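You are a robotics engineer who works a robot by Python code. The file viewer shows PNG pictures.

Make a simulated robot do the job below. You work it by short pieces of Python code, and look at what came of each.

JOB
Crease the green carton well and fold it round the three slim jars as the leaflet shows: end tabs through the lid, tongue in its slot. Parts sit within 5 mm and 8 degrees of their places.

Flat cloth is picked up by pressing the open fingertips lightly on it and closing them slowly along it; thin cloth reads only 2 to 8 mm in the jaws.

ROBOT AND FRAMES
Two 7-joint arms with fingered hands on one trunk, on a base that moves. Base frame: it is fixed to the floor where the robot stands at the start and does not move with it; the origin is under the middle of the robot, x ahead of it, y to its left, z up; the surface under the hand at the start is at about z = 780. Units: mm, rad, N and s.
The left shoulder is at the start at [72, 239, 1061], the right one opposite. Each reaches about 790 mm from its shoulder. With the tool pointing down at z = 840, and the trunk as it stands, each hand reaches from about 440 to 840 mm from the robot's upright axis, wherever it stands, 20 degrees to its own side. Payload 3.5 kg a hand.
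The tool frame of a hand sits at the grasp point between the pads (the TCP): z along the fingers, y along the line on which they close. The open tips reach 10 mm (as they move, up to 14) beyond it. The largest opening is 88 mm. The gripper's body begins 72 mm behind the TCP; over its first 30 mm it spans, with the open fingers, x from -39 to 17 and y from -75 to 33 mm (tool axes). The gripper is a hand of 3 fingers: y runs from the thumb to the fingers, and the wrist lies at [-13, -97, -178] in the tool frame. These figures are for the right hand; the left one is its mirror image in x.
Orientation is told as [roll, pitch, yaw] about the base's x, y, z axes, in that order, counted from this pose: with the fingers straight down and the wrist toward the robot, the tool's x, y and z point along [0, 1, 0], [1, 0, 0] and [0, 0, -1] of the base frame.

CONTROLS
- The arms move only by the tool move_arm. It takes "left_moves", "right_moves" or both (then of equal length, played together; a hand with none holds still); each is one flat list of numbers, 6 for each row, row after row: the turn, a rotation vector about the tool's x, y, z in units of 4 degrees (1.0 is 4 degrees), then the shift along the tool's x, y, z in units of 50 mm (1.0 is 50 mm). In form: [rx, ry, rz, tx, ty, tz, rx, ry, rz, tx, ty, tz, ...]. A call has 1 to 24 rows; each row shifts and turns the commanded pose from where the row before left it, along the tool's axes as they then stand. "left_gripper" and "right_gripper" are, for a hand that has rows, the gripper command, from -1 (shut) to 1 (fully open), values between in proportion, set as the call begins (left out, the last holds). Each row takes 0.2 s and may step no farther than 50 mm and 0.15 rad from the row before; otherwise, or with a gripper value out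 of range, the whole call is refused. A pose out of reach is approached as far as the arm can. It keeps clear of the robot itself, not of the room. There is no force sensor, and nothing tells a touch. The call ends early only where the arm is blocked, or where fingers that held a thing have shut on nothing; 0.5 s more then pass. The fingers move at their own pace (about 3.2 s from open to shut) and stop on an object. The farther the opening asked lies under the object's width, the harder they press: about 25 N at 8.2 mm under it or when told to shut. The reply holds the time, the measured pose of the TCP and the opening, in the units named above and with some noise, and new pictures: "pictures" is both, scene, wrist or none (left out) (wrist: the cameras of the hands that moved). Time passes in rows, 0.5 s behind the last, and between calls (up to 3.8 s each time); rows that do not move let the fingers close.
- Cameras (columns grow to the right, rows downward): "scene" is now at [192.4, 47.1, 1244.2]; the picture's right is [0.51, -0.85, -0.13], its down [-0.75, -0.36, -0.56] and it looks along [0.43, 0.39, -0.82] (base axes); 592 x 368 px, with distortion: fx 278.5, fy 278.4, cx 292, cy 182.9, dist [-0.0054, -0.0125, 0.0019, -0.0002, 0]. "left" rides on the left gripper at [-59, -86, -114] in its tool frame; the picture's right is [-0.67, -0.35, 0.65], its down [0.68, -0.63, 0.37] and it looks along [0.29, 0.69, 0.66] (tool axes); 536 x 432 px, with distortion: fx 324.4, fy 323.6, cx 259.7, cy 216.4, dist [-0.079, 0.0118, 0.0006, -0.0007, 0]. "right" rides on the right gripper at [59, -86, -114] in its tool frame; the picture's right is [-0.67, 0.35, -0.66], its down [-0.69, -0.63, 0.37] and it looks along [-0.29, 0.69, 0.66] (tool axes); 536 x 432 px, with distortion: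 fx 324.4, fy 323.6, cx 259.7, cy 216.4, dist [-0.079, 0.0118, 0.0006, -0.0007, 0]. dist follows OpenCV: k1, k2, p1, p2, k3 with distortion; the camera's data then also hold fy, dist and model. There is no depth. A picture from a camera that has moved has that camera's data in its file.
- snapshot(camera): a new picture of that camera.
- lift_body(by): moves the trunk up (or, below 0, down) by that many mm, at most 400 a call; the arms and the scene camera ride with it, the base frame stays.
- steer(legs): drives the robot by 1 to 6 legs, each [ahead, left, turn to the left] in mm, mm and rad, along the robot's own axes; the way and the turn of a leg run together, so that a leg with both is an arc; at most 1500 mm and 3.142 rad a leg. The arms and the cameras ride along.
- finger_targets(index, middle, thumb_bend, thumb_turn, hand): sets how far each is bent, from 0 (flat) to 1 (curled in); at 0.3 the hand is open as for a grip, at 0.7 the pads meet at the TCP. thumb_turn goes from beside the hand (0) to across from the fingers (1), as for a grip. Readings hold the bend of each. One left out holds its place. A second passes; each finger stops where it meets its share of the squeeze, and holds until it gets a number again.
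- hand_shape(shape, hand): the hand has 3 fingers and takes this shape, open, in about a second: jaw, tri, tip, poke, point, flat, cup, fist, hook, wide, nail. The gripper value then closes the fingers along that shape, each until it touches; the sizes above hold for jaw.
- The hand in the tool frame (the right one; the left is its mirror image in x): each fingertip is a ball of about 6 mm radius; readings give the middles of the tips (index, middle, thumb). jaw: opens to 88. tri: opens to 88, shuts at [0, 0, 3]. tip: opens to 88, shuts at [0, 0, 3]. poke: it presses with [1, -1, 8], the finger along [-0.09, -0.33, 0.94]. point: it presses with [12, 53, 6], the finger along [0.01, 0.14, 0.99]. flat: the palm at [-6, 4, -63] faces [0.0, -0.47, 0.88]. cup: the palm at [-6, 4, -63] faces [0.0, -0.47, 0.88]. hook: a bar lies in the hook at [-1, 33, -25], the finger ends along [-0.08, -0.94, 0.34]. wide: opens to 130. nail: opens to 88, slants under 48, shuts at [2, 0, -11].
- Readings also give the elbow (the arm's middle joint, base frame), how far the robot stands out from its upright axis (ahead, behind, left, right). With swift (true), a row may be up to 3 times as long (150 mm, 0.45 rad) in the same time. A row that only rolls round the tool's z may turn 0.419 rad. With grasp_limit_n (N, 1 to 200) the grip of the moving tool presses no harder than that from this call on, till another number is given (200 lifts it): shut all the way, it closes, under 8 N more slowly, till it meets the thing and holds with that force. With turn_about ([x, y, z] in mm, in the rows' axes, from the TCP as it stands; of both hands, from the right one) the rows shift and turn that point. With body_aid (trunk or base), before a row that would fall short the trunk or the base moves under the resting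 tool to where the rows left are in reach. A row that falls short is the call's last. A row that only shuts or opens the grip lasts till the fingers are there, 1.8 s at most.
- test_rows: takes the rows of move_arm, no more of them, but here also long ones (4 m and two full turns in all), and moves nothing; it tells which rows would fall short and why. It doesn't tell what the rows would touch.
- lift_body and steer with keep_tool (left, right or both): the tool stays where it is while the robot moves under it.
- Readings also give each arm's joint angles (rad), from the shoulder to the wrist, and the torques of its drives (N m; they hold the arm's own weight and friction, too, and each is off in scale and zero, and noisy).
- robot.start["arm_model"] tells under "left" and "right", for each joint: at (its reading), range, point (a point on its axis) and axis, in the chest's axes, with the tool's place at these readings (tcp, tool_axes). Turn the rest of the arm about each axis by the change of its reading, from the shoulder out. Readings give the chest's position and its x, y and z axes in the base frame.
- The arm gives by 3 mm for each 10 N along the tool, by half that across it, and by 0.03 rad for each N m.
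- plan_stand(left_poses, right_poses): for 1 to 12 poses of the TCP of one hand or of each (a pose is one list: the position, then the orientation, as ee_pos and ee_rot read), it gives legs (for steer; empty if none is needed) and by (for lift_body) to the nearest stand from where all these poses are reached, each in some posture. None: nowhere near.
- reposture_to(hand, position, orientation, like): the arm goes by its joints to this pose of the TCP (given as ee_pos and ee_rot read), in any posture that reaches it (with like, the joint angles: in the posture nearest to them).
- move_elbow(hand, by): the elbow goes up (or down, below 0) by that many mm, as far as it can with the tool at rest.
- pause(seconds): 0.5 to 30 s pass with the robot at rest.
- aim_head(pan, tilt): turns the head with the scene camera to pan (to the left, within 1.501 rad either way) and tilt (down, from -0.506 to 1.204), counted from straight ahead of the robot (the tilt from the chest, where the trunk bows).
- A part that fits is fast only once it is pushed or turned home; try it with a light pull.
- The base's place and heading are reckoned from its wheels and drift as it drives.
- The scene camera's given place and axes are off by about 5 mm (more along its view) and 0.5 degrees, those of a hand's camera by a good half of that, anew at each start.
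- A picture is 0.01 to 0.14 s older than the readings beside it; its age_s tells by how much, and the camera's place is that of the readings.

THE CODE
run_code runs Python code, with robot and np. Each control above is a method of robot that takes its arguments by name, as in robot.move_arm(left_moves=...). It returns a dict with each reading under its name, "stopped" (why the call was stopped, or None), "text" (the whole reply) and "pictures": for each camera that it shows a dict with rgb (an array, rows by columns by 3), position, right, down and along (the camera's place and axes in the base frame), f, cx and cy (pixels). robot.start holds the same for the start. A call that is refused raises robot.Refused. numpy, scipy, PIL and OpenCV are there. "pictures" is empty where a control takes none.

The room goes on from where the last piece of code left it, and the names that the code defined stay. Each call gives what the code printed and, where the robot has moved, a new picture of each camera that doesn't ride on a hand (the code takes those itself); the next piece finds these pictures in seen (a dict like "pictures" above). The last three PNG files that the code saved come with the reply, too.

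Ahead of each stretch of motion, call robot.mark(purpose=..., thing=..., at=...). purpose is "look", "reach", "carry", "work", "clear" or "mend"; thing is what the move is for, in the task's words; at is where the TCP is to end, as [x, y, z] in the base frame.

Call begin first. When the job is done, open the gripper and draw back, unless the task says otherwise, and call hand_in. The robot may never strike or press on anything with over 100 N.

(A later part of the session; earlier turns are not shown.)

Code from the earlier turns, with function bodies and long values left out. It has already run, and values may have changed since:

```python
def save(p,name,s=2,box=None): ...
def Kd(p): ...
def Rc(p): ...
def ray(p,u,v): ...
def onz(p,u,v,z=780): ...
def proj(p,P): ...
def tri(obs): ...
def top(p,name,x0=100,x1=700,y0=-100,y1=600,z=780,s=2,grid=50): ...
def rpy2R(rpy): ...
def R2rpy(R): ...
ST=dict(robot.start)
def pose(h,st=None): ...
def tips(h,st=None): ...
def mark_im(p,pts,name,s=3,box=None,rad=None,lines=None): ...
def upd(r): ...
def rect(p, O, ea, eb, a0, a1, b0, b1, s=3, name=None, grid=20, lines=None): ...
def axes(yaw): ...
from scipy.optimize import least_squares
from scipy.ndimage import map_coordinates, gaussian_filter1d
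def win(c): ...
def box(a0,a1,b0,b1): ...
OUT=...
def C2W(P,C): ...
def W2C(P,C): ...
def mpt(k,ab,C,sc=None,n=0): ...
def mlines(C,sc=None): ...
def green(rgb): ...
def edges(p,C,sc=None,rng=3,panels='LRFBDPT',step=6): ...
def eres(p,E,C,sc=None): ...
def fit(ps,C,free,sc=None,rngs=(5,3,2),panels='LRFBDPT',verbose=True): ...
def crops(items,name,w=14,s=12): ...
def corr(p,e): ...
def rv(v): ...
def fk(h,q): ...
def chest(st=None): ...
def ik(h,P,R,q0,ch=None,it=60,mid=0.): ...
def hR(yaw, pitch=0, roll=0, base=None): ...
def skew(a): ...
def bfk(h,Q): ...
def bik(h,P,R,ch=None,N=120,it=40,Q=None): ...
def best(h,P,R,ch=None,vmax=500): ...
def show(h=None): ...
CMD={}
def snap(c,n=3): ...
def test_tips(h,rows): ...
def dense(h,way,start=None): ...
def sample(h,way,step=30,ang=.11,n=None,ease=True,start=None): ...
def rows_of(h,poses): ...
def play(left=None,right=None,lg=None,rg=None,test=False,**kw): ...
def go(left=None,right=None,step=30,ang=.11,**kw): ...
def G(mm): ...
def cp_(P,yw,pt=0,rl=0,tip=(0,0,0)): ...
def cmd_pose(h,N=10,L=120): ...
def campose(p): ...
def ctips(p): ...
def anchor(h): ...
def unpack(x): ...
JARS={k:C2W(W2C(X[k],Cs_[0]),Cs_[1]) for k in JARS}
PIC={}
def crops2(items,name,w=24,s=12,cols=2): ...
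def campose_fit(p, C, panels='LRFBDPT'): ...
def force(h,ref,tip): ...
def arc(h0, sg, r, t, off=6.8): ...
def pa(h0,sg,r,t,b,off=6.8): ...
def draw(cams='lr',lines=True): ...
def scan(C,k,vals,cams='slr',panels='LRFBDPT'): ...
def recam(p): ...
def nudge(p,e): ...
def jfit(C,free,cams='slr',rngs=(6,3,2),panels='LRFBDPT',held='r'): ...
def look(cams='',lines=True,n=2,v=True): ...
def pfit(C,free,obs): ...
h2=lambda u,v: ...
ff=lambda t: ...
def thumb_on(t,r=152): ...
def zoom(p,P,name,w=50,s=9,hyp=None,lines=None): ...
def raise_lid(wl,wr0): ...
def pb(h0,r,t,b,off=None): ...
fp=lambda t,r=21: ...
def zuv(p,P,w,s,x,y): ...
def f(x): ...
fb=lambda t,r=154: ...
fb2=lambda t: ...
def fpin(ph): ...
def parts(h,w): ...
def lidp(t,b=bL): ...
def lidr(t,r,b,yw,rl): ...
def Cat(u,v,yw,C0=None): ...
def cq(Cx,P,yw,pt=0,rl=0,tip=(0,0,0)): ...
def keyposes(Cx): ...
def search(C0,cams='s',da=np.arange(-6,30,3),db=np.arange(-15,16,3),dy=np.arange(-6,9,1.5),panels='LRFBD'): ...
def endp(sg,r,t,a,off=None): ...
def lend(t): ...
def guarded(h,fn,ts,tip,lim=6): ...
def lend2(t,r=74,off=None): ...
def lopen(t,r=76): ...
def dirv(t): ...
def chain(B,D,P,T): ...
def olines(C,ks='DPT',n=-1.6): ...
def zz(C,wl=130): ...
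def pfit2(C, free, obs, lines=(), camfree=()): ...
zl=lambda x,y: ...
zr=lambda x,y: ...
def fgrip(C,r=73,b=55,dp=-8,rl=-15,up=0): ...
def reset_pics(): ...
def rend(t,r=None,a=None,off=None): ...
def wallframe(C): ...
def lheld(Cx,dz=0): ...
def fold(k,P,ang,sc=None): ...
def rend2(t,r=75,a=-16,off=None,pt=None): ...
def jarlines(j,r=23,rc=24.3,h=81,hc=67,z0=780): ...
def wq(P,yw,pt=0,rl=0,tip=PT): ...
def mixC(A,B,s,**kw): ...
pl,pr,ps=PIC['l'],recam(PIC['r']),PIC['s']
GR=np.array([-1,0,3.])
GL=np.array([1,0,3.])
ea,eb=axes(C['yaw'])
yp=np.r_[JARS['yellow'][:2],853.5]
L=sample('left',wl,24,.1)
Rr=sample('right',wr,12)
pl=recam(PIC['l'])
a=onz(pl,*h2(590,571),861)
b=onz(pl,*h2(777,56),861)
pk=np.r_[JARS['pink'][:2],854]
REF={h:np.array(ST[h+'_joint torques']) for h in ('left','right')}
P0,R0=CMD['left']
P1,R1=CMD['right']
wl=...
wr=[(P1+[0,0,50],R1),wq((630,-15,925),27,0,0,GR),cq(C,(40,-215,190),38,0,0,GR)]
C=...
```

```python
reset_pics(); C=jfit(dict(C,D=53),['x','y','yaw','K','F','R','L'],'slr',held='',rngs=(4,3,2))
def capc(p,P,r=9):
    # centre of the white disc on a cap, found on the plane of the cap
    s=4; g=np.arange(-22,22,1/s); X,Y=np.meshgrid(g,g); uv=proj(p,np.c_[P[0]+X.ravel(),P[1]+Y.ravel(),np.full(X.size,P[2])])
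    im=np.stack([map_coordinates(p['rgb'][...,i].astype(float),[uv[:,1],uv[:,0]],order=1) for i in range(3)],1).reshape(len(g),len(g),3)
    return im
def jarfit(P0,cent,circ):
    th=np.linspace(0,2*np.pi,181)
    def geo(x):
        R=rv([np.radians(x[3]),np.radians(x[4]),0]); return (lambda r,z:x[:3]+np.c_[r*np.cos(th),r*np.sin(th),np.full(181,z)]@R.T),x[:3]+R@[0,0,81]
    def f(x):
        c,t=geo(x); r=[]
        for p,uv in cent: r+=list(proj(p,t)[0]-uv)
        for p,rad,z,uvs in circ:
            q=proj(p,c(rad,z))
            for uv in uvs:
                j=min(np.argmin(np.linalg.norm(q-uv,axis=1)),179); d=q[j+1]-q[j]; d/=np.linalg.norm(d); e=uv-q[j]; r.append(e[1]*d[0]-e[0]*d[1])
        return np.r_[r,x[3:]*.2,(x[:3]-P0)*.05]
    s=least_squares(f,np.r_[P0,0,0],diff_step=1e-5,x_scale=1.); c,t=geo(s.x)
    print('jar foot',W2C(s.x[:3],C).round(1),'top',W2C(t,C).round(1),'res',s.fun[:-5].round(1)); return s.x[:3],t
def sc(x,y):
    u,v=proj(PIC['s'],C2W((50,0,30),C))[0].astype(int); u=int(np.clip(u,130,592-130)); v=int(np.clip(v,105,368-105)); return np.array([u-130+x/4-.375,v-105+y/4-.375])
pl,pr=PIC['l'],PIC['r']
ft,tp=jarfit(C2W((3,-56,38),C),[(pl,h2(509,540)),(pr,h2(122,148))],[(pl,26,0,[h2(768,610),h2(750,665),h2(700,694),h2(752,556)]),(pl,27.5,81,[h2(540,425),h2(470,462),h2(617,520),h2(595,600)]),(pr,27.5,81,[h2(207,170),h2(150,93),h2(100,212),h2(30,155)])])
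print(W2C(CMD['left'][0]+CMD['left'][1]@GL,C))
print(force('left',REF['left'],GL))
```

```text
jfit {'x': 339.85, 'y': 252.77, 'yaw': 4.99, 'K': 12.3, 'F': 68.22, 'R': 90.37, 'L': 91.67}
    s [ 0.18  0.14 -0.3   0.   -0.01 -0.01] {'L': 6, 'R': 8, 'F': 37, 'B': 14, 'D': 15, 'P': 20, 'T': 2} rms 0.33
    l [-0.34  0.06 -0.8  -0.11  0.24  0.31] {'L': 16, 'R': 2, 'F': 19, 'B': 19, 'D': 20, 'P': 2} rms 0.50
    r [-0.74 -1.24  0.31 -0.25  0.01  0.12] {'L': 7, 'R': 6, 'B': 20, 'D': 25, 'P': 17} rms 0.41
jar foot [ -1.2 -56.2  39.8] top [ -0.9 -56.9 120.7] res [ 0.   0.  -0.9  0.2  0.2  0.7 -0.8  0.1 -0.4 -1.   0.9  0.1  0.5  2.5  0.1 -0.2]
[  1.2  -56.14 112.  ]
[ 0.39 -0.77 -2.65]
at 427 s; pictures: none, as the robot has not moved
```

```python
wl=[cq(C,(2.3,-60.5,92),-8,0,0,GL),cq(C,(2,-60.8,73.5),-8,0,0,GL)]
robot.mark(purpose='carry',thing='pink jar',at=wl[-1][0].round().tolist())
go(wl,step=8); look('')
C.update(K=0,B=12)
C=jfit(C,['x','y','yaw','K','B','F','R','L'],'slr',held='l',rngs=(5,3,2))
def ringlines(bs):
    return sum([jarlines(C2W((0,b,0),C),26,27.5,z0=781.5) for b in bs],[])
def drawj(cams,bs):
    u,v=proj(PIC['s'],C2W((50,0,30),C))[0].astype(int); u=int(np.clip(u,130,592-130)); v=int(np.clip(v,105,368-105))
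    for c in cams: mark_im(PIC[c],[],'v_%s.png'%c,2 if c!='s' else 4,lines=[mpt(k,L,C) for k in OUT for L in OUT[k]]+ringlines(bs),box=(u-130,v-105,u+130,v+105) if c=='s' else None)
drawj('slr',[-61.5])
```

```text
left err [-1.4 -2.3 -0.6] tips [[31.1, -74.1, 72.7], [32.5, -58.8, 72.0], [-30.2, -59.3, 73.6]] op 46.6 tq [9.12, 3.97, 4.8, -0.43, -0.26, -0.14, 0.04] q [ 1.61  1.26 -1.52  2.35  1.17 -1.32  1.81] elb 197 435 1121
right err [-1.1  0.1 -0.3] tips [[56.0, -192.4, 190.0], [65.7, -202.5, 188.5], [9.6, -233.0, 189.8]] op 45.6 tq [13.17, 1.89, 7.34, -2.66, -0.39, -0.01, 0.23] q [ 2.12  0.96 -1.6   2.1   1.59 -1.17  1.56] elb 289 -358 1221
jfit {'x': 340.27, 'y': 252.93, 'yaw': 4.84, 'K': 0.46, 'B': 11.76, 'F': 65.91, 'R': 91.23, 'L': 90.03}
    s [ 0.11 -0.04 -0.13 -0.02 -0.    0.  ] {'L': 9, 'R': 14, 'F': 81, 'B': 12, 'D': 28, 'P': 19} rms 0.36
    l [-0.8   2.92 -0.33 -0.15 -0.04 -0.15] {'L': 13, 'R': 1, 'F': 18, 'B': 24, 'D': 31, 'P': 5} rms 0.43
    r [ 0.07 -1.27 -0.93 -0.16  0.08  0.03] {'R': 3, 'B': 12, 'D': 31, 'P': 13} rms 0.35
at 428 s; pictures: scene, v_s.png, v_l.png, v_r.png
```

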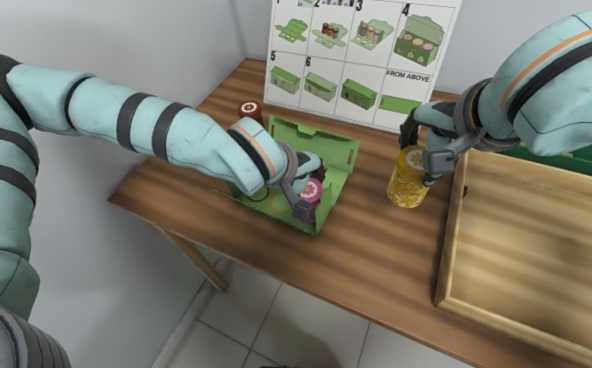

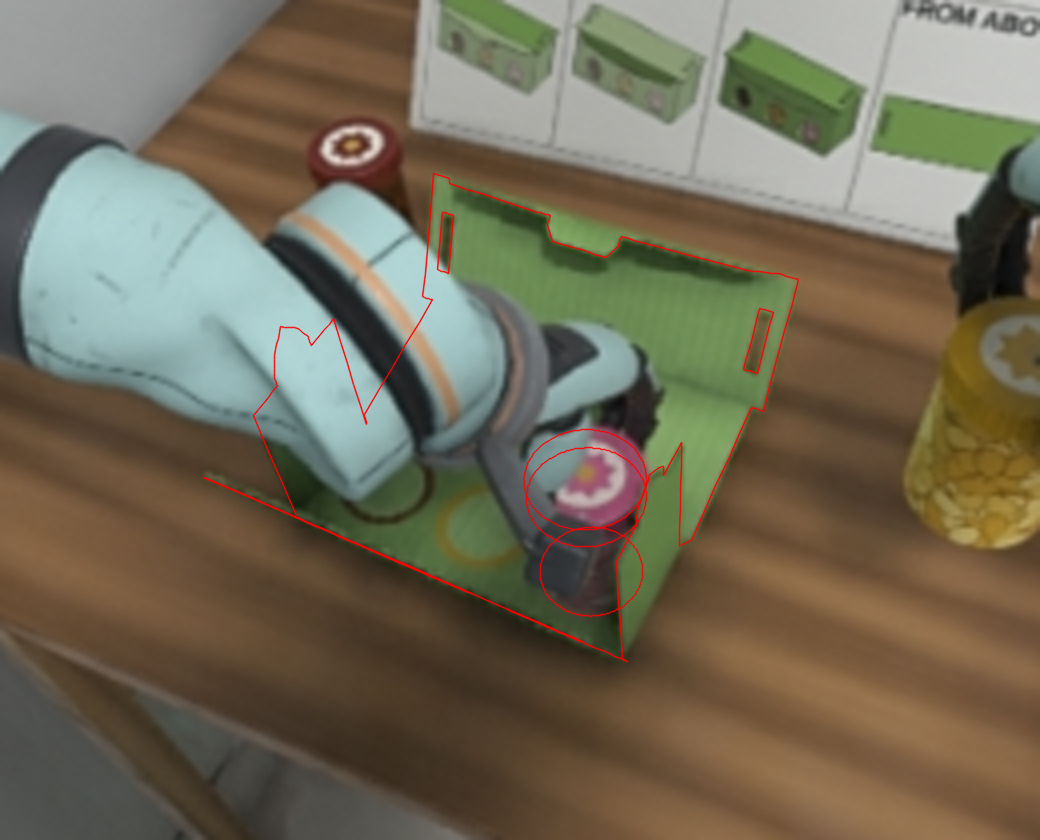

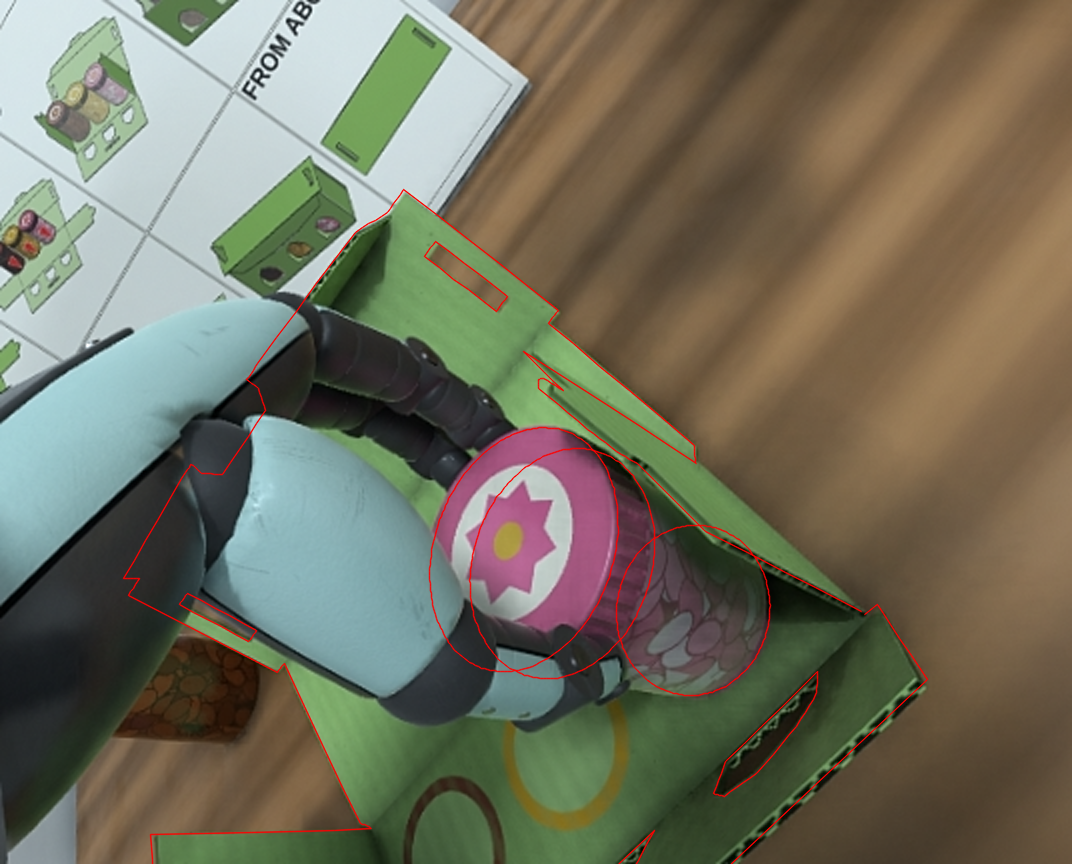

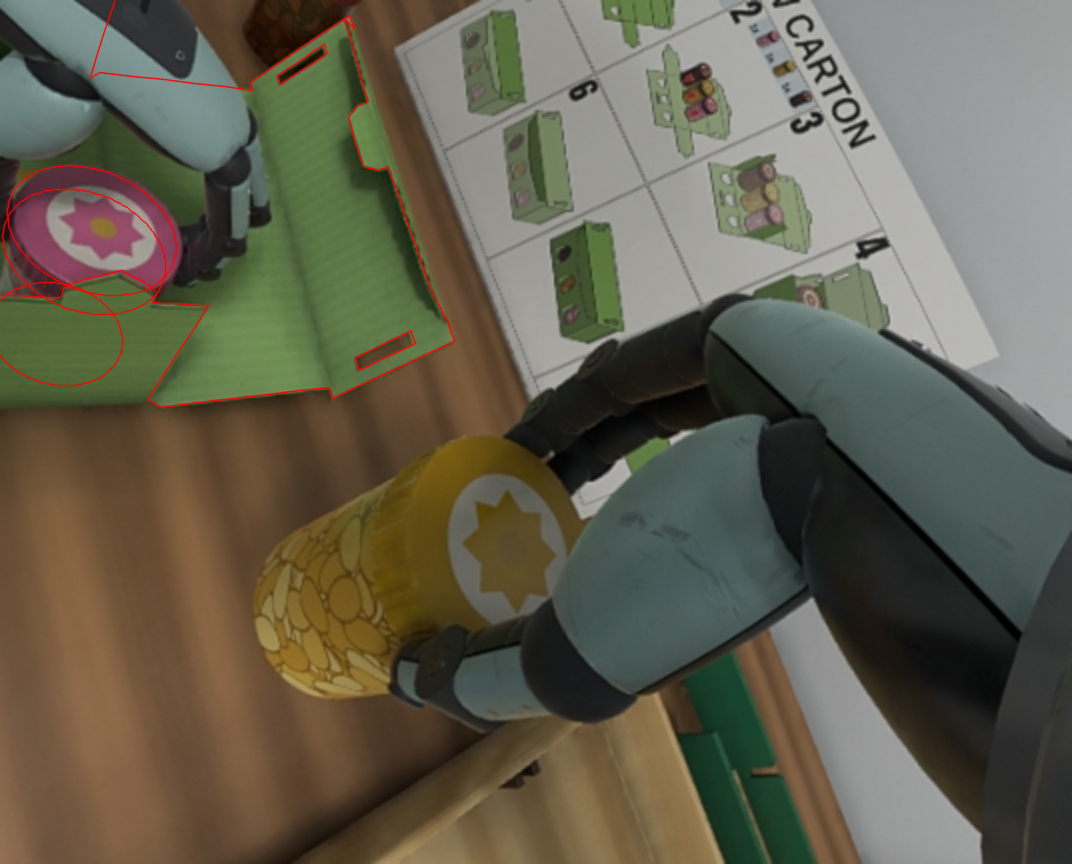

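```python
C.update(K=0)
pr=PIC['r']
ft,tp=jarfit(C2W((40,-215,117),C),[(pr,h2(511,550))],[(pr,26,0,[h2(255,610),h2(275,670),h2(330,698),h2(280,545)]),(pr,27.5,81,[h2(485,436),h2(560,478),h2(409,530),h2(430,610)])])
print(W2C(CMD['right'][0]+CMD['right'][1]@GR,C))
JARS['brown'][:2]=(487.5,437.5); br=np.r_[JARS['brown'][:2],854]
P0,R0=CMD['left']
play([(P0-[0,0,.7],R0)])
robot.mark(purpose='clear',thing='pink jar',at=(P0+[0,0,40]).round().tolist())
play([CMD['left']],lg=G(72)); print(ST['left_opening'])
wl=[(P0+[0,0,24],R0),cq(C,(12,-35,128),-5,0,0,GL),cq(C,(75,70,145),5,0,0,GL),wq(br+[-8,-10,52],20,0,0,GL)]
wr=[cq(C,(12,-120,196),37,0,0,GR),cq(C,(2,-25,190),35,0,0,GR),cq(C,(0,4,168),35,0,0,GR)]
L=sample('left',wl,24); Rr=[CMD['right']]*5+sample('right',wr,24)
if ST['left_opening']>62 and play(L,Rr,test=True):
    robot.mark(purpose='carry',thing='yellow jar',at=wr[-1][0].round().tolist())
    play(L,Rr); look('')
    C=jfit(C,['x','y','yaw','B','F','R','L'],'sr',held='',rngs=(4,3,2)); drawj('sr',[-61.5,0])
    mark_im(recam(PIC['l']),[],'v_l.png',2,lines=jarlines(JARS['brown'],26,27.5))
```

```text
jar foot [  36.2 -216.6  116.6] top [  38.  -217.7  197.6] res [ 0.6 -0.2 -0.6  0.2  0.3  0.6 -0.4  0.6  0.3 -0.5]
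[  37.6  -215.35  190.  ]
73.3
16 rows: ['every row is in reach']
left err [ 0.9 -0.1 -0. ] tips [[196.4, 167.7, 123.7], [192.5, 181.3, 124.0], [112.8, 150.8, 124.1]] op 73.7 tq [11.65, 5.03, 5.96, -0.98, -0.23, 0.15, 0.1] q [ 1.64  1.37 -1.48  1.58  1.53 -1.07  1.19] elb 173 449 1138
right err [-0.8 -0.6 -0.8] tips [[19.2, 25.1, 167.1], [29.0, 14.9, 166.0], [-28.3, -13.7, 168.2]] op 45.5 tq [13.39, 6.44, 7.08, -2.94, -0.41, -0.08, 0.31] q [ 2.23  0.22 -1.59  1.44  1.7  -1.25  1.72] elb 286 -136 1206
jfit {'x': 340.7, 'y': 253.71, 'yaw': 4.63, 'B': 11.88, 'F': 66.86, 'R': 90.71, 'L': 91.04}
    s [ 0.14  0.13 -0.18  0.01  0.02 -0.01] {'L': 29, 'R': 13, 'F': 81, 'B': 14, 'D': 20, 'P': 12} rms 0.39
    r [-1.06 -0.92 -1.46 -0.27  0.08  0.1 ] {'L': 29, 'R': 3, 'F': 44, 'B': 17, 'D': 36, 'P': 5, 'T': 2} rms 0.63
at 433 s; pictures: scene, v_s.png, v_r.png, v_l.png
```

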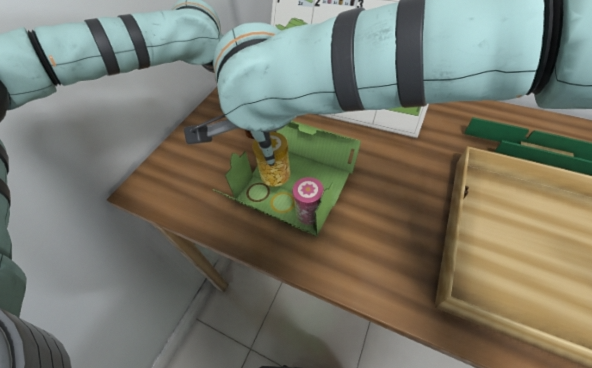

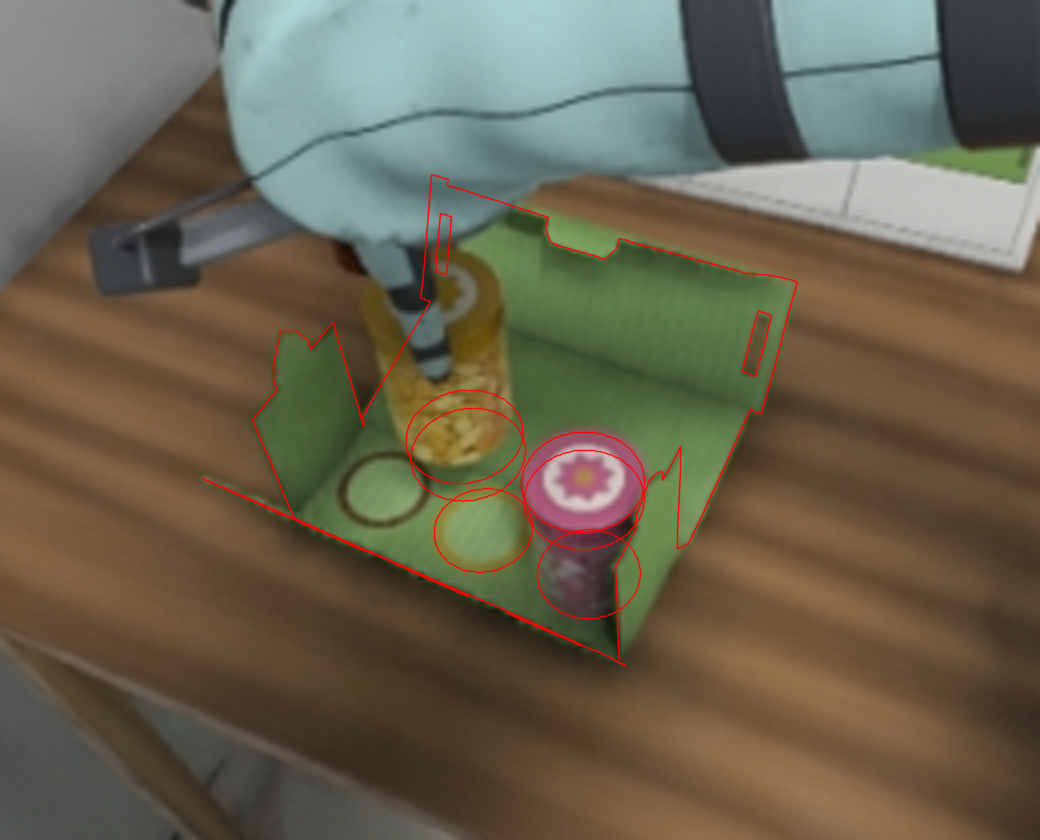

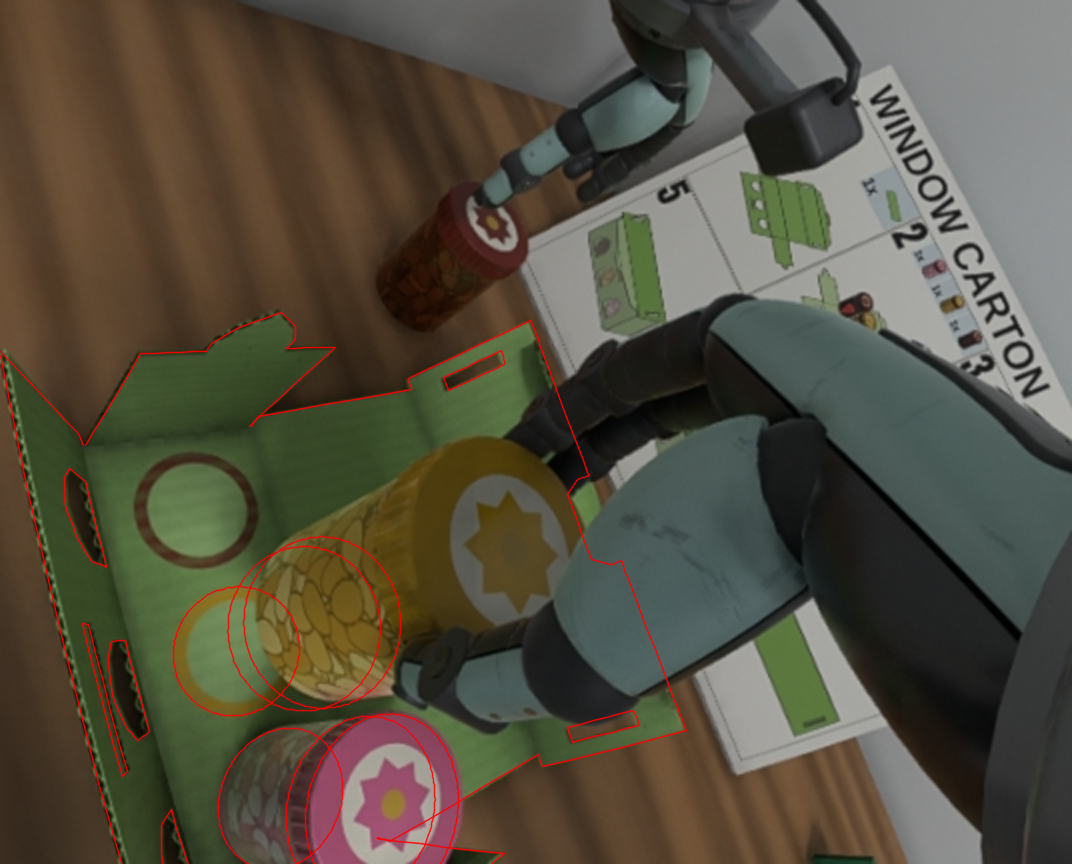

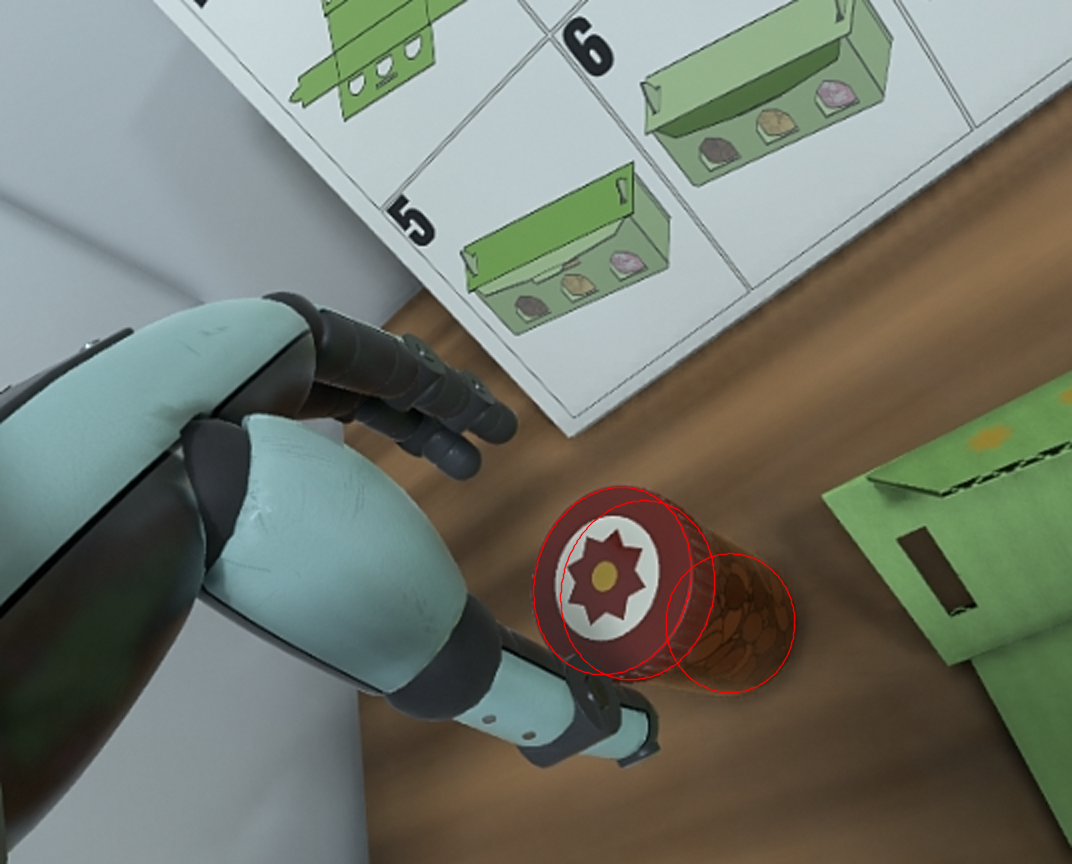

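```python
pr=PIC['r']
ft,tp=jarfit(C2W((0,4,95),C),[(pr,h2(513,549))],[(pr,26,0,[h2(257,612),h2(278,672),h2(332,699),h2(283,546)]),(pr,27.5,81,[h2(487,436),h2(561,478),h2(411,530),h2(432,610)])])
g=CMD['right'][0]+CMD['right'][1]@GR; offy=(ft+tp)/2-g; offy[2]=0; print(W2C(g,C),offy)
def yplace(a,b,z): w=cq(C,(a,b,z),35,0,0,GR); return (w[0]-offy,w[1])
wr=[yplace(-.5,3,140),yplace(-.5,1,95),yplace(-.5,0,80)]
Rr=sample('right',wr,18)+sample('right',[yplace(-.5,0,73.3)],4,start=wr[-1])
L=sample('left',[wq(br+[0,0,20],20,0,0,GL),wq(br,20,0,0,GL)],12)
robot.mark(purpose='carry',thing='yellow jar',at=Rr[-1][0].round().tolist())
play(L,Rr); look('')
C=jfit(C,['x','y','yaw','B','F','R','L'],'sr',held='r',rngs=(4,3,2)); drawj('sr',[-61.5,0])
```

```text
jar foot [-2.4  1.4 94. ] top [ -0.7   1.  175. ] res [ 0.4 -0.  -0.4  0.2  0.2  0.5 -0.4  0.4  0.2 -0.3]
[ -0.51   3.26 168.  ] [-0.87 -2.11  0.  ]
left err [-0.  -0.3 -0.4] tips [[203.2, 176.8, 71.2], [199.2, 190.4, 71.5], [119.6, 159.7, 71.7]] op 73.7 tq [12.05, 5.09, 5.9, -1.38, -0.13, 0.07, 0.06] q [ 1.54  1.31 -1.49  1.5   1.43 -0.95  1.18] elb 185 447 1114
right err [-0.4 -0.3  0.6] tips [[20.3, 23.3, 73.8], [30.0, 13.1, 72.7], [-27.5, -15.2, 74.9]] op 45.5 tq [12.67, 4.65, 5.99, -2.21, -0.29, -0.12, 0.15] q [ 2.08  0.12 -1.7   1.42  1.47 -1.16  1.83] elb 300 -123 1149
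jfit {'x': 339.9, 'y': 253.96, 'yaw': 4.19, 'B': 11.61, 'F': 67.17, 'R': 89.84, 'L': 91.75}
    s [ 0.16  0.14  0.04  0.01  0.   -0.  ] {'L': 14, 'R': 12, 'F': 81, 'B': 11} rms 0.45
    r [-1.37 -1.06 -1.25 -0.06 -0.05 -0.04] {'L': 32, 'F': 18, 'B': 11, 'D': 40, 'P': 5} rms 0.64
at 436 s; pictures: scene, v_s.png, v_r.png
```

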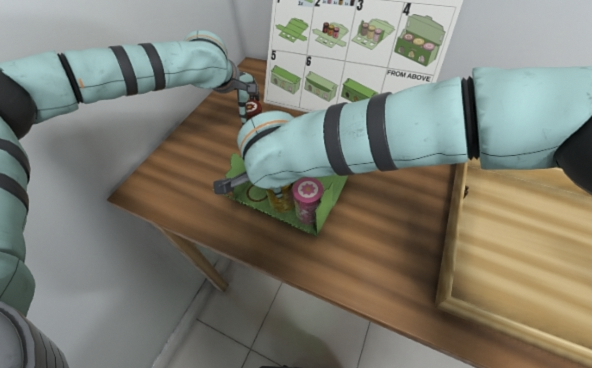

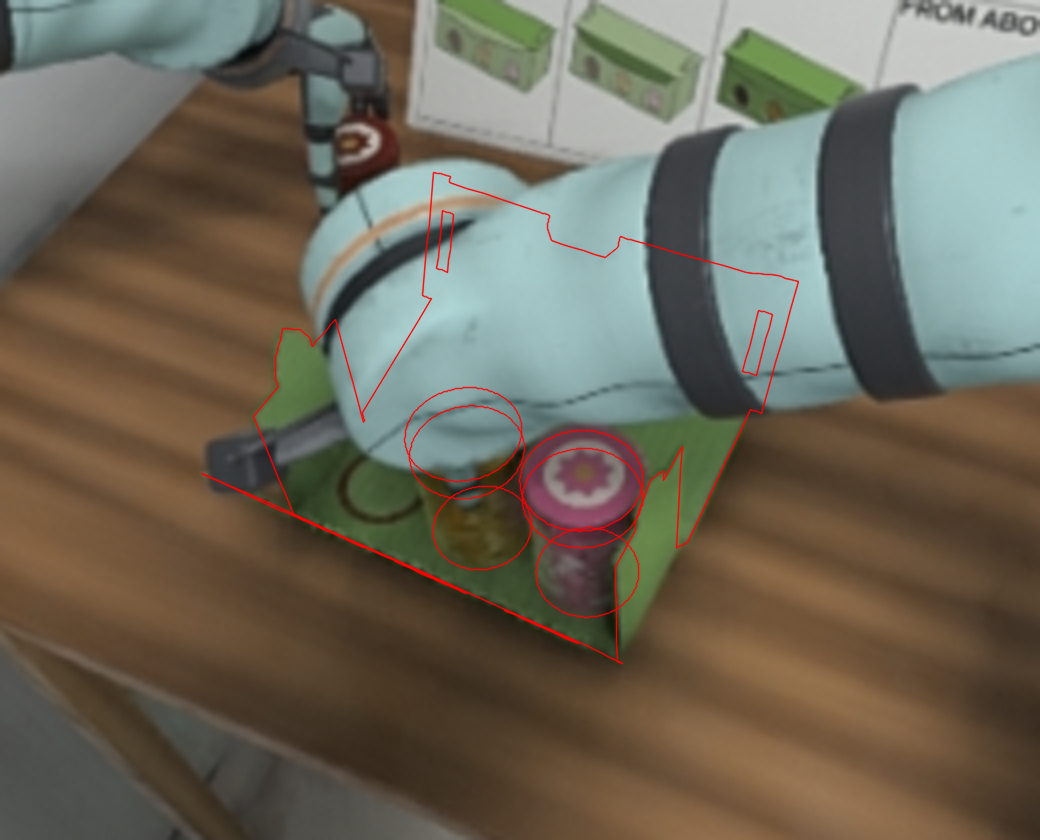

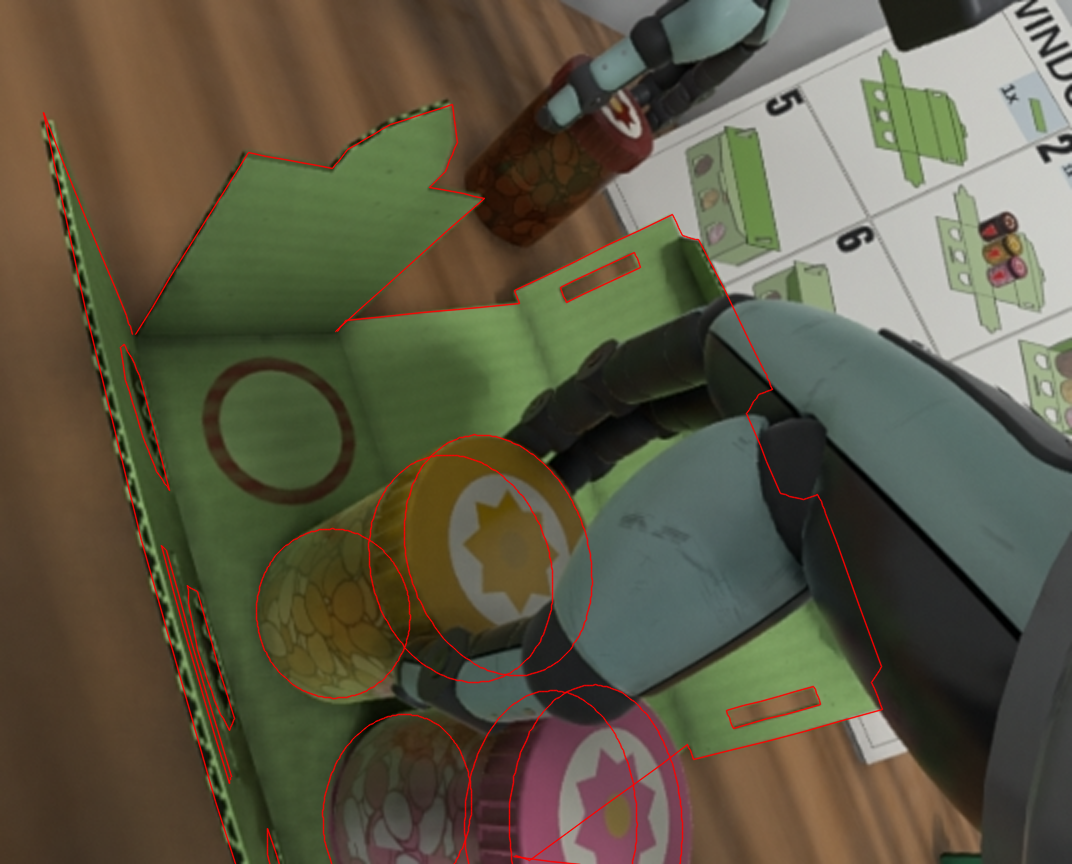

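```python
P1,R1=CMD['right']
robot.mark(purpose='reach',thing='brown jar',at=CMD['left'][0].round().tolist())
play([CMD['left']],lg=-1)
robot.mark(purpose='clear',thing='yellow jar',at=(P1+[0,0,50]).round().tolist())
upd(robot.hand_shape(shape='wide',hand='right'))
look(''); print(ST['right_fingertips'],ST['right_bend'])
C=jfit(C,['x','y','yaw','B','F','R','L'],'slr',held='l',rngs=(4,3,2)); drawj('slr',[-61.5,0])
```

```text
left err [-0.1 -0.8 -0.1] tips [[190.7, 173.3, 72.7], [185.0, 187.4, 72.4], [129.3, 161.0, 73.1]] op 45.8 tq [12.93, 6.22, 6.28, -1.04, -0.2, 0.11, 0.1] q [ 1.54  1.31 -1.49  1.51  1.43 -0.95  1.18] elb 185 447 1114
right err [-1.4  1.5 -2. ] tips [[52.7, 47.4, 85.4], [59.9, 35.3, 83.5], [-57.3, -36.0, 85.0]] op 125.8 tq [13.82, 4.45, 6.49, -2.2, -0.43, -0.17, 0.28] q [ 2.08  0.12 -1.7   1.42  1.47 -1.16  1.83] elb 300 -123 1146
[[4.7, 68.6, -11.2], [-9.3, 67.5, -9.3], [-0.2, -69.4, -10.5]] [0.16, 0.18, 0.0, 1.0]
jfit {'x': 340.11, 'y': 253.81, 'yaw': 4.34, 'B': 11.62, 'F': 67.25, 'R': 90.04, 'L': 91.82}
    s [ 0.44  0.18  0.21  0.02 -0.01 -0.01] {'L': 14, 'R': 12, 'F': 82, 'B': 11} rms 0.45
    l [-1.74  0.04 -0.02 -0.01  0.06  0.03] {'B': 3, 'D': 20} rms 0.28
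    r [-1.4  -2.   -2.   -0.   -0.15 -0.14] {'L': 32, 'F': 18, 'B': 11, 'D': 39, 'P': 4} rms 0.59
at 439 s; pictures: scene, v_s.png, v_l.png, v_r.png
```

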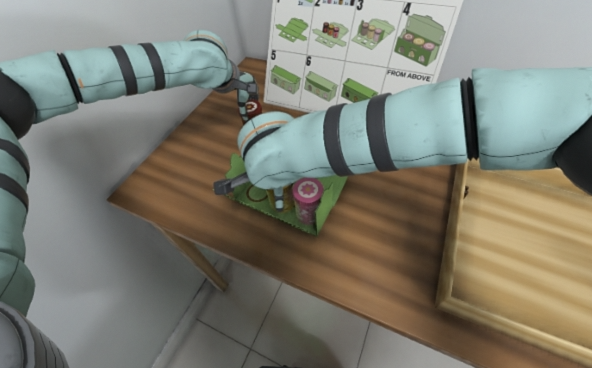

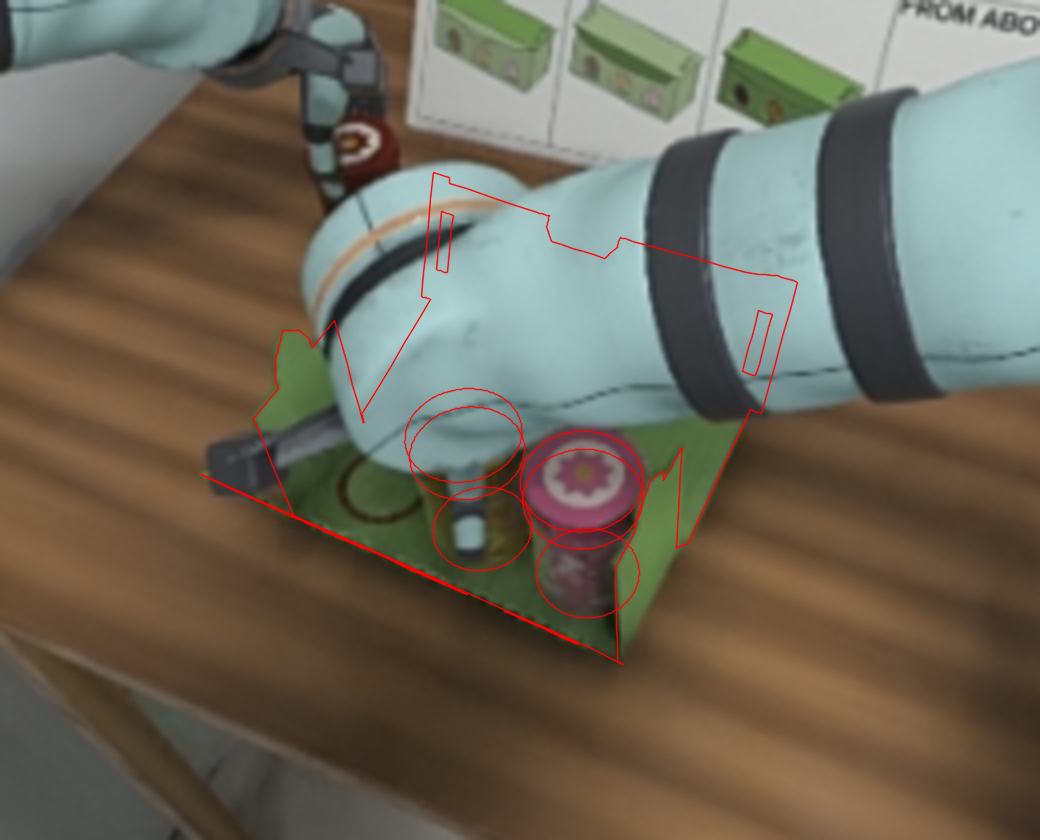

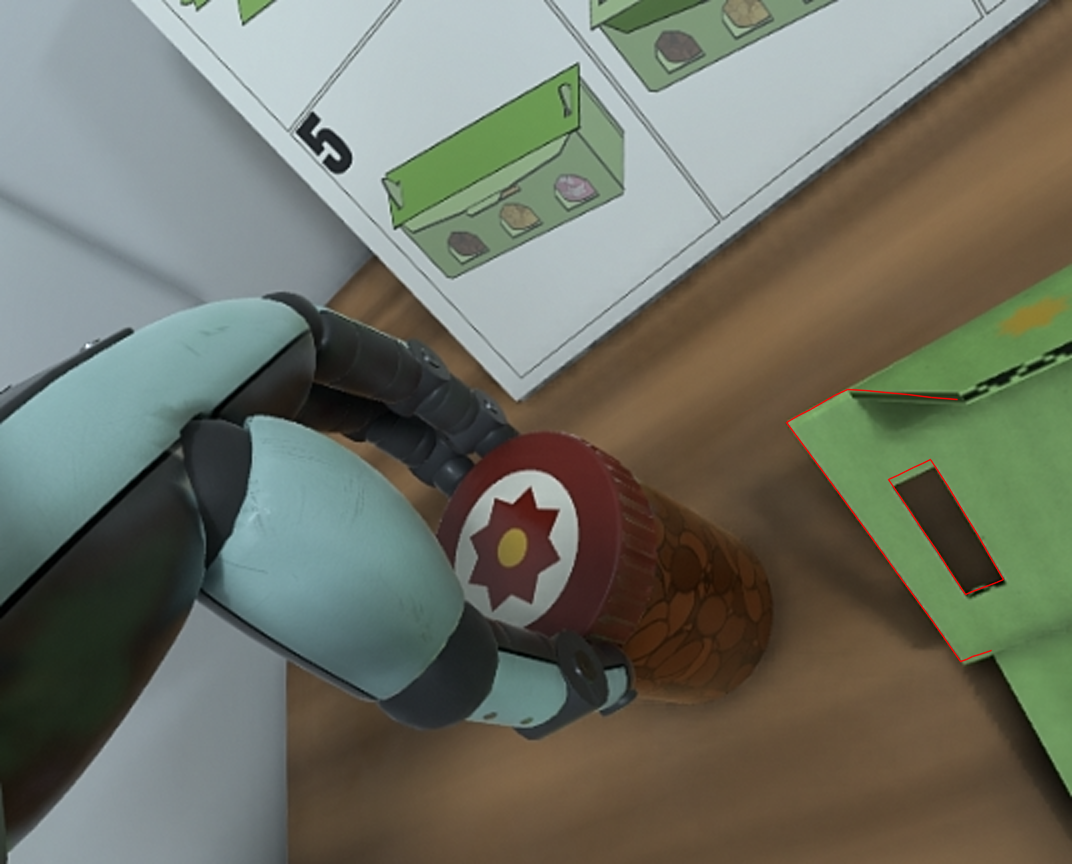

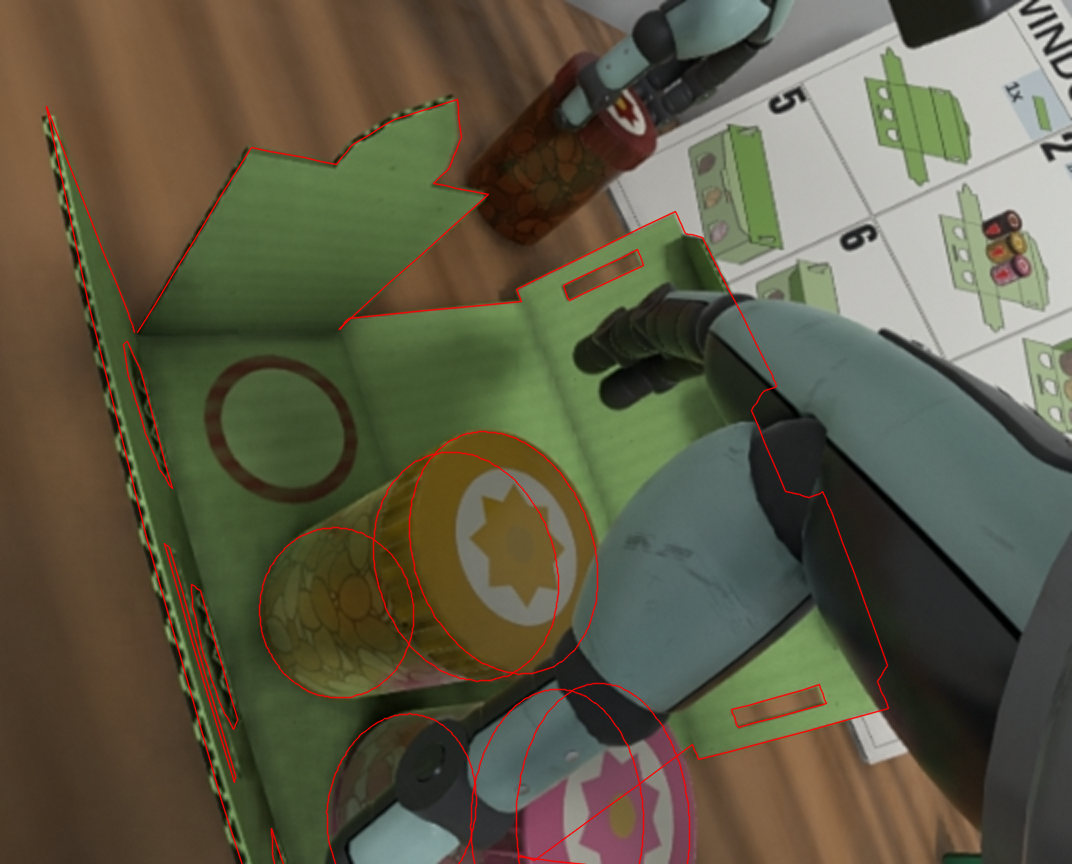

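```python
from scipy.spatial import cKDTree
from matplotlib.path import Path as MP
```

```text
Traceback (most recent call last):
  File "code117", line 2, in <module>
    from matplotlib.path import Path as MP
ModuleNotFoundError: No module named 'matplotlib'
at 439 s; pictures: none, as the robot has not moved
```

```python
from scipy.spatial import cKDTree
pb_=PIC['r']['base']; Pc,Rc=campose(pb_)
def backx(u,v,x):
    o,r=ray(pb_,*h2(u,v)); o=Rc.T@(o-Pc); r=Rc.T@r; return (o+r*(x-o[0])/r[0]).round(1)
for nm,u,v,x in [('idx tip',592,356,4.7),('idx PIP',668,305,9),('idx MCP',738,325,12),('th IP',455,795,0),('th MCP',615,690,0),('jaw88 PIP',612,365,9),('jaw88 DIP',572,388,7),('jaw88 th IP',450,725,0),('jaw88 th MCP',572,665,0),('jaw30 PIP',597,385,9),('jaw30 DIP',530,435,7),('jaw30 thIP',470,640,0),('jaw30 thMCP',580,645,0),('thCMC',790,500,-3)]): print(nm,backx(u,v,x))
```

```text
Traceback (most recent call last):
  File "code118", line 5
    for nm,u,v,x in [('idx tip',592,356,4.7),('idx PIP',668,305,9),('idx MCP',738,325,12),('th IP',455,795,0),('th MCP',615,690,0),('jaw88 PIP',612,365,9),('jaw88 DIP',572,388,7),('jaw88 th IP',450,725,0),('jaw88 th MCP',572,665,0),('jaw30 PIP',597,385,9),('jaw30 DIP',530,435,7),('jaw30 thIP',470,640,0),('jaw30 thMCP',580,645,0),('thCMC',790,500,-3)]): print(nm,backx(u,v,x))
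                                                                                                                                                                                                                                                                                                                                                                ^
SyntaxError: unmatched ')'
at 439 s; pictures: none, as the robot has not moved
```

```python
from scipy.spatial import cKDTree
pb_=PIC['r']['base']; Pc,Rc=campose(pb_)
def backx(u,v,x):
    o,r=ray(pb_,*h2(u,v)); o=Rc.T@(o-Pc); r=Rc.T@r; return (o+r*(x-o[0])/r[0]).round(1)
for nm,u,v,x in [('idx tip',592,356,4.7),('idx PIP',668,305,9),('idx MCP',738,325,12),('th IP',455,795,0),('th MCP',615,690,0),('jaw88 PIP',612,365,9),('jaw88 DIP',572,388,7),('jaw88 th IP',450,725,0),('jaw88 th MCP',572,665,0),('jaw30 PIP',597,385,9),('jaw30 DIP',530,435,7),('jaw30 thIP',470,640,0),('jaw30 thMCP',580,645,0),('thCMC',790,500,-3)]: print(nm,backx(u,v,x))
```

```text
Traceback (most recent call last):
  File "code119", line 5, in <module>
    for nm,u,v,x in [('idx tip',592,356,4.7),('idx PIP',668,305,9),('idx MCP',738,325,12),('th IP',455,795,0),('th MCP',615,690,0),('jaw88 PIP',612,365,9),('jaw88 DIP',572,388,7),('jaw88 th IP',450,725,0),('jaw88 th MCP',572,665,0),('jaw30 PIP',597,385,9),('jaw30 DIP',530,435,7),('jaw30 thIP',470,640,0),('jaw30 thMCP',580,645,0),('thCMC',790,500,-3)]: print(nm,backx(u,v,x))
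                                                                                                                                                                                                                                                                                                                                                                           ~~~~~^^^^^^^
  File "code119", line 4, in backx
    o,r=ray(pb_,*h2(u,v)); o=Rc.T@(o-Pc); r=Rc.T@r; return (o+r*(x-o[0])/r[0]).round(1)
        ~~~^^^^^^^^^^^^^^
  File "code2", line 8, in ray
    r=Rc(p).T@np.array([x[0],x[1],1.]); return np.array(p['position'],float), r/np.linalg.norm(r)
      ~~^^^
TypeError: 'numpy.ndarray' object is not callable
at 439 s; pictures: none, as the robot has not moved
```

```python
Rq=Rc.copy()
def Rc(p): return np.array([p['right'],p['down'],p['along']],float)
def backx(u,v,x):
    o,r=ray(pb_,*h2(u,v)); o=Rq.T@(o-Pc); r=Rq.T@r; return (o+r*(x-o[0])/r[0]).round(1)
for nm,u,v,x in [('idx tip',592,356,4.7),('idx PIP',668,305,9),('idx MCP',738,325,12),('th IP',455,795,0),('th MCP',615,690,0),('jaw88 PIP',612,365,9),('jaw88 DIP',572,388,7),('jaw88 th IP',450,725,0),('jaw88 th MCP',572,665,0),('jaw30 PIP',597,385,9),('jaw30 DIP',530,435,7),('jaw30 thIP',470,640,0),('jaw30 thMCP',580,645,0),('thCMC',790,500,-3)]: print(nm,backx(u,v,x))
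```

```text
idx tip [  4.7  61.9 -16.2]
idx PIP [  9.   52.6 -48. ]
idx MCP [ 12.   15.4 -73.6]
th IP [  0.  -57.  -30.2]
th MCP [  0.  -42.9 -55.4]
jaw88 PIP [  9.   36.7 -35.6]
jaw88 DIP [  7.   41.9 -18.6]
jaw88 th IP [  0.  -45.5 -20.7]
jaw88 th MCP [  0.  -37.6 -45.3]
jaw30 PIP [  9.   30.4 -33.2]
jaw30 DIP [ 7.  28.2 -9.7]
jaw30 thIP [  0.  -27.8 -14.4]
jaw30 thMCP [  0.  -34.2 -45.6]
thCMC [ -3.  -13.7 -76.1]
at 439 s; pictures: none, as the robot has not moved
```

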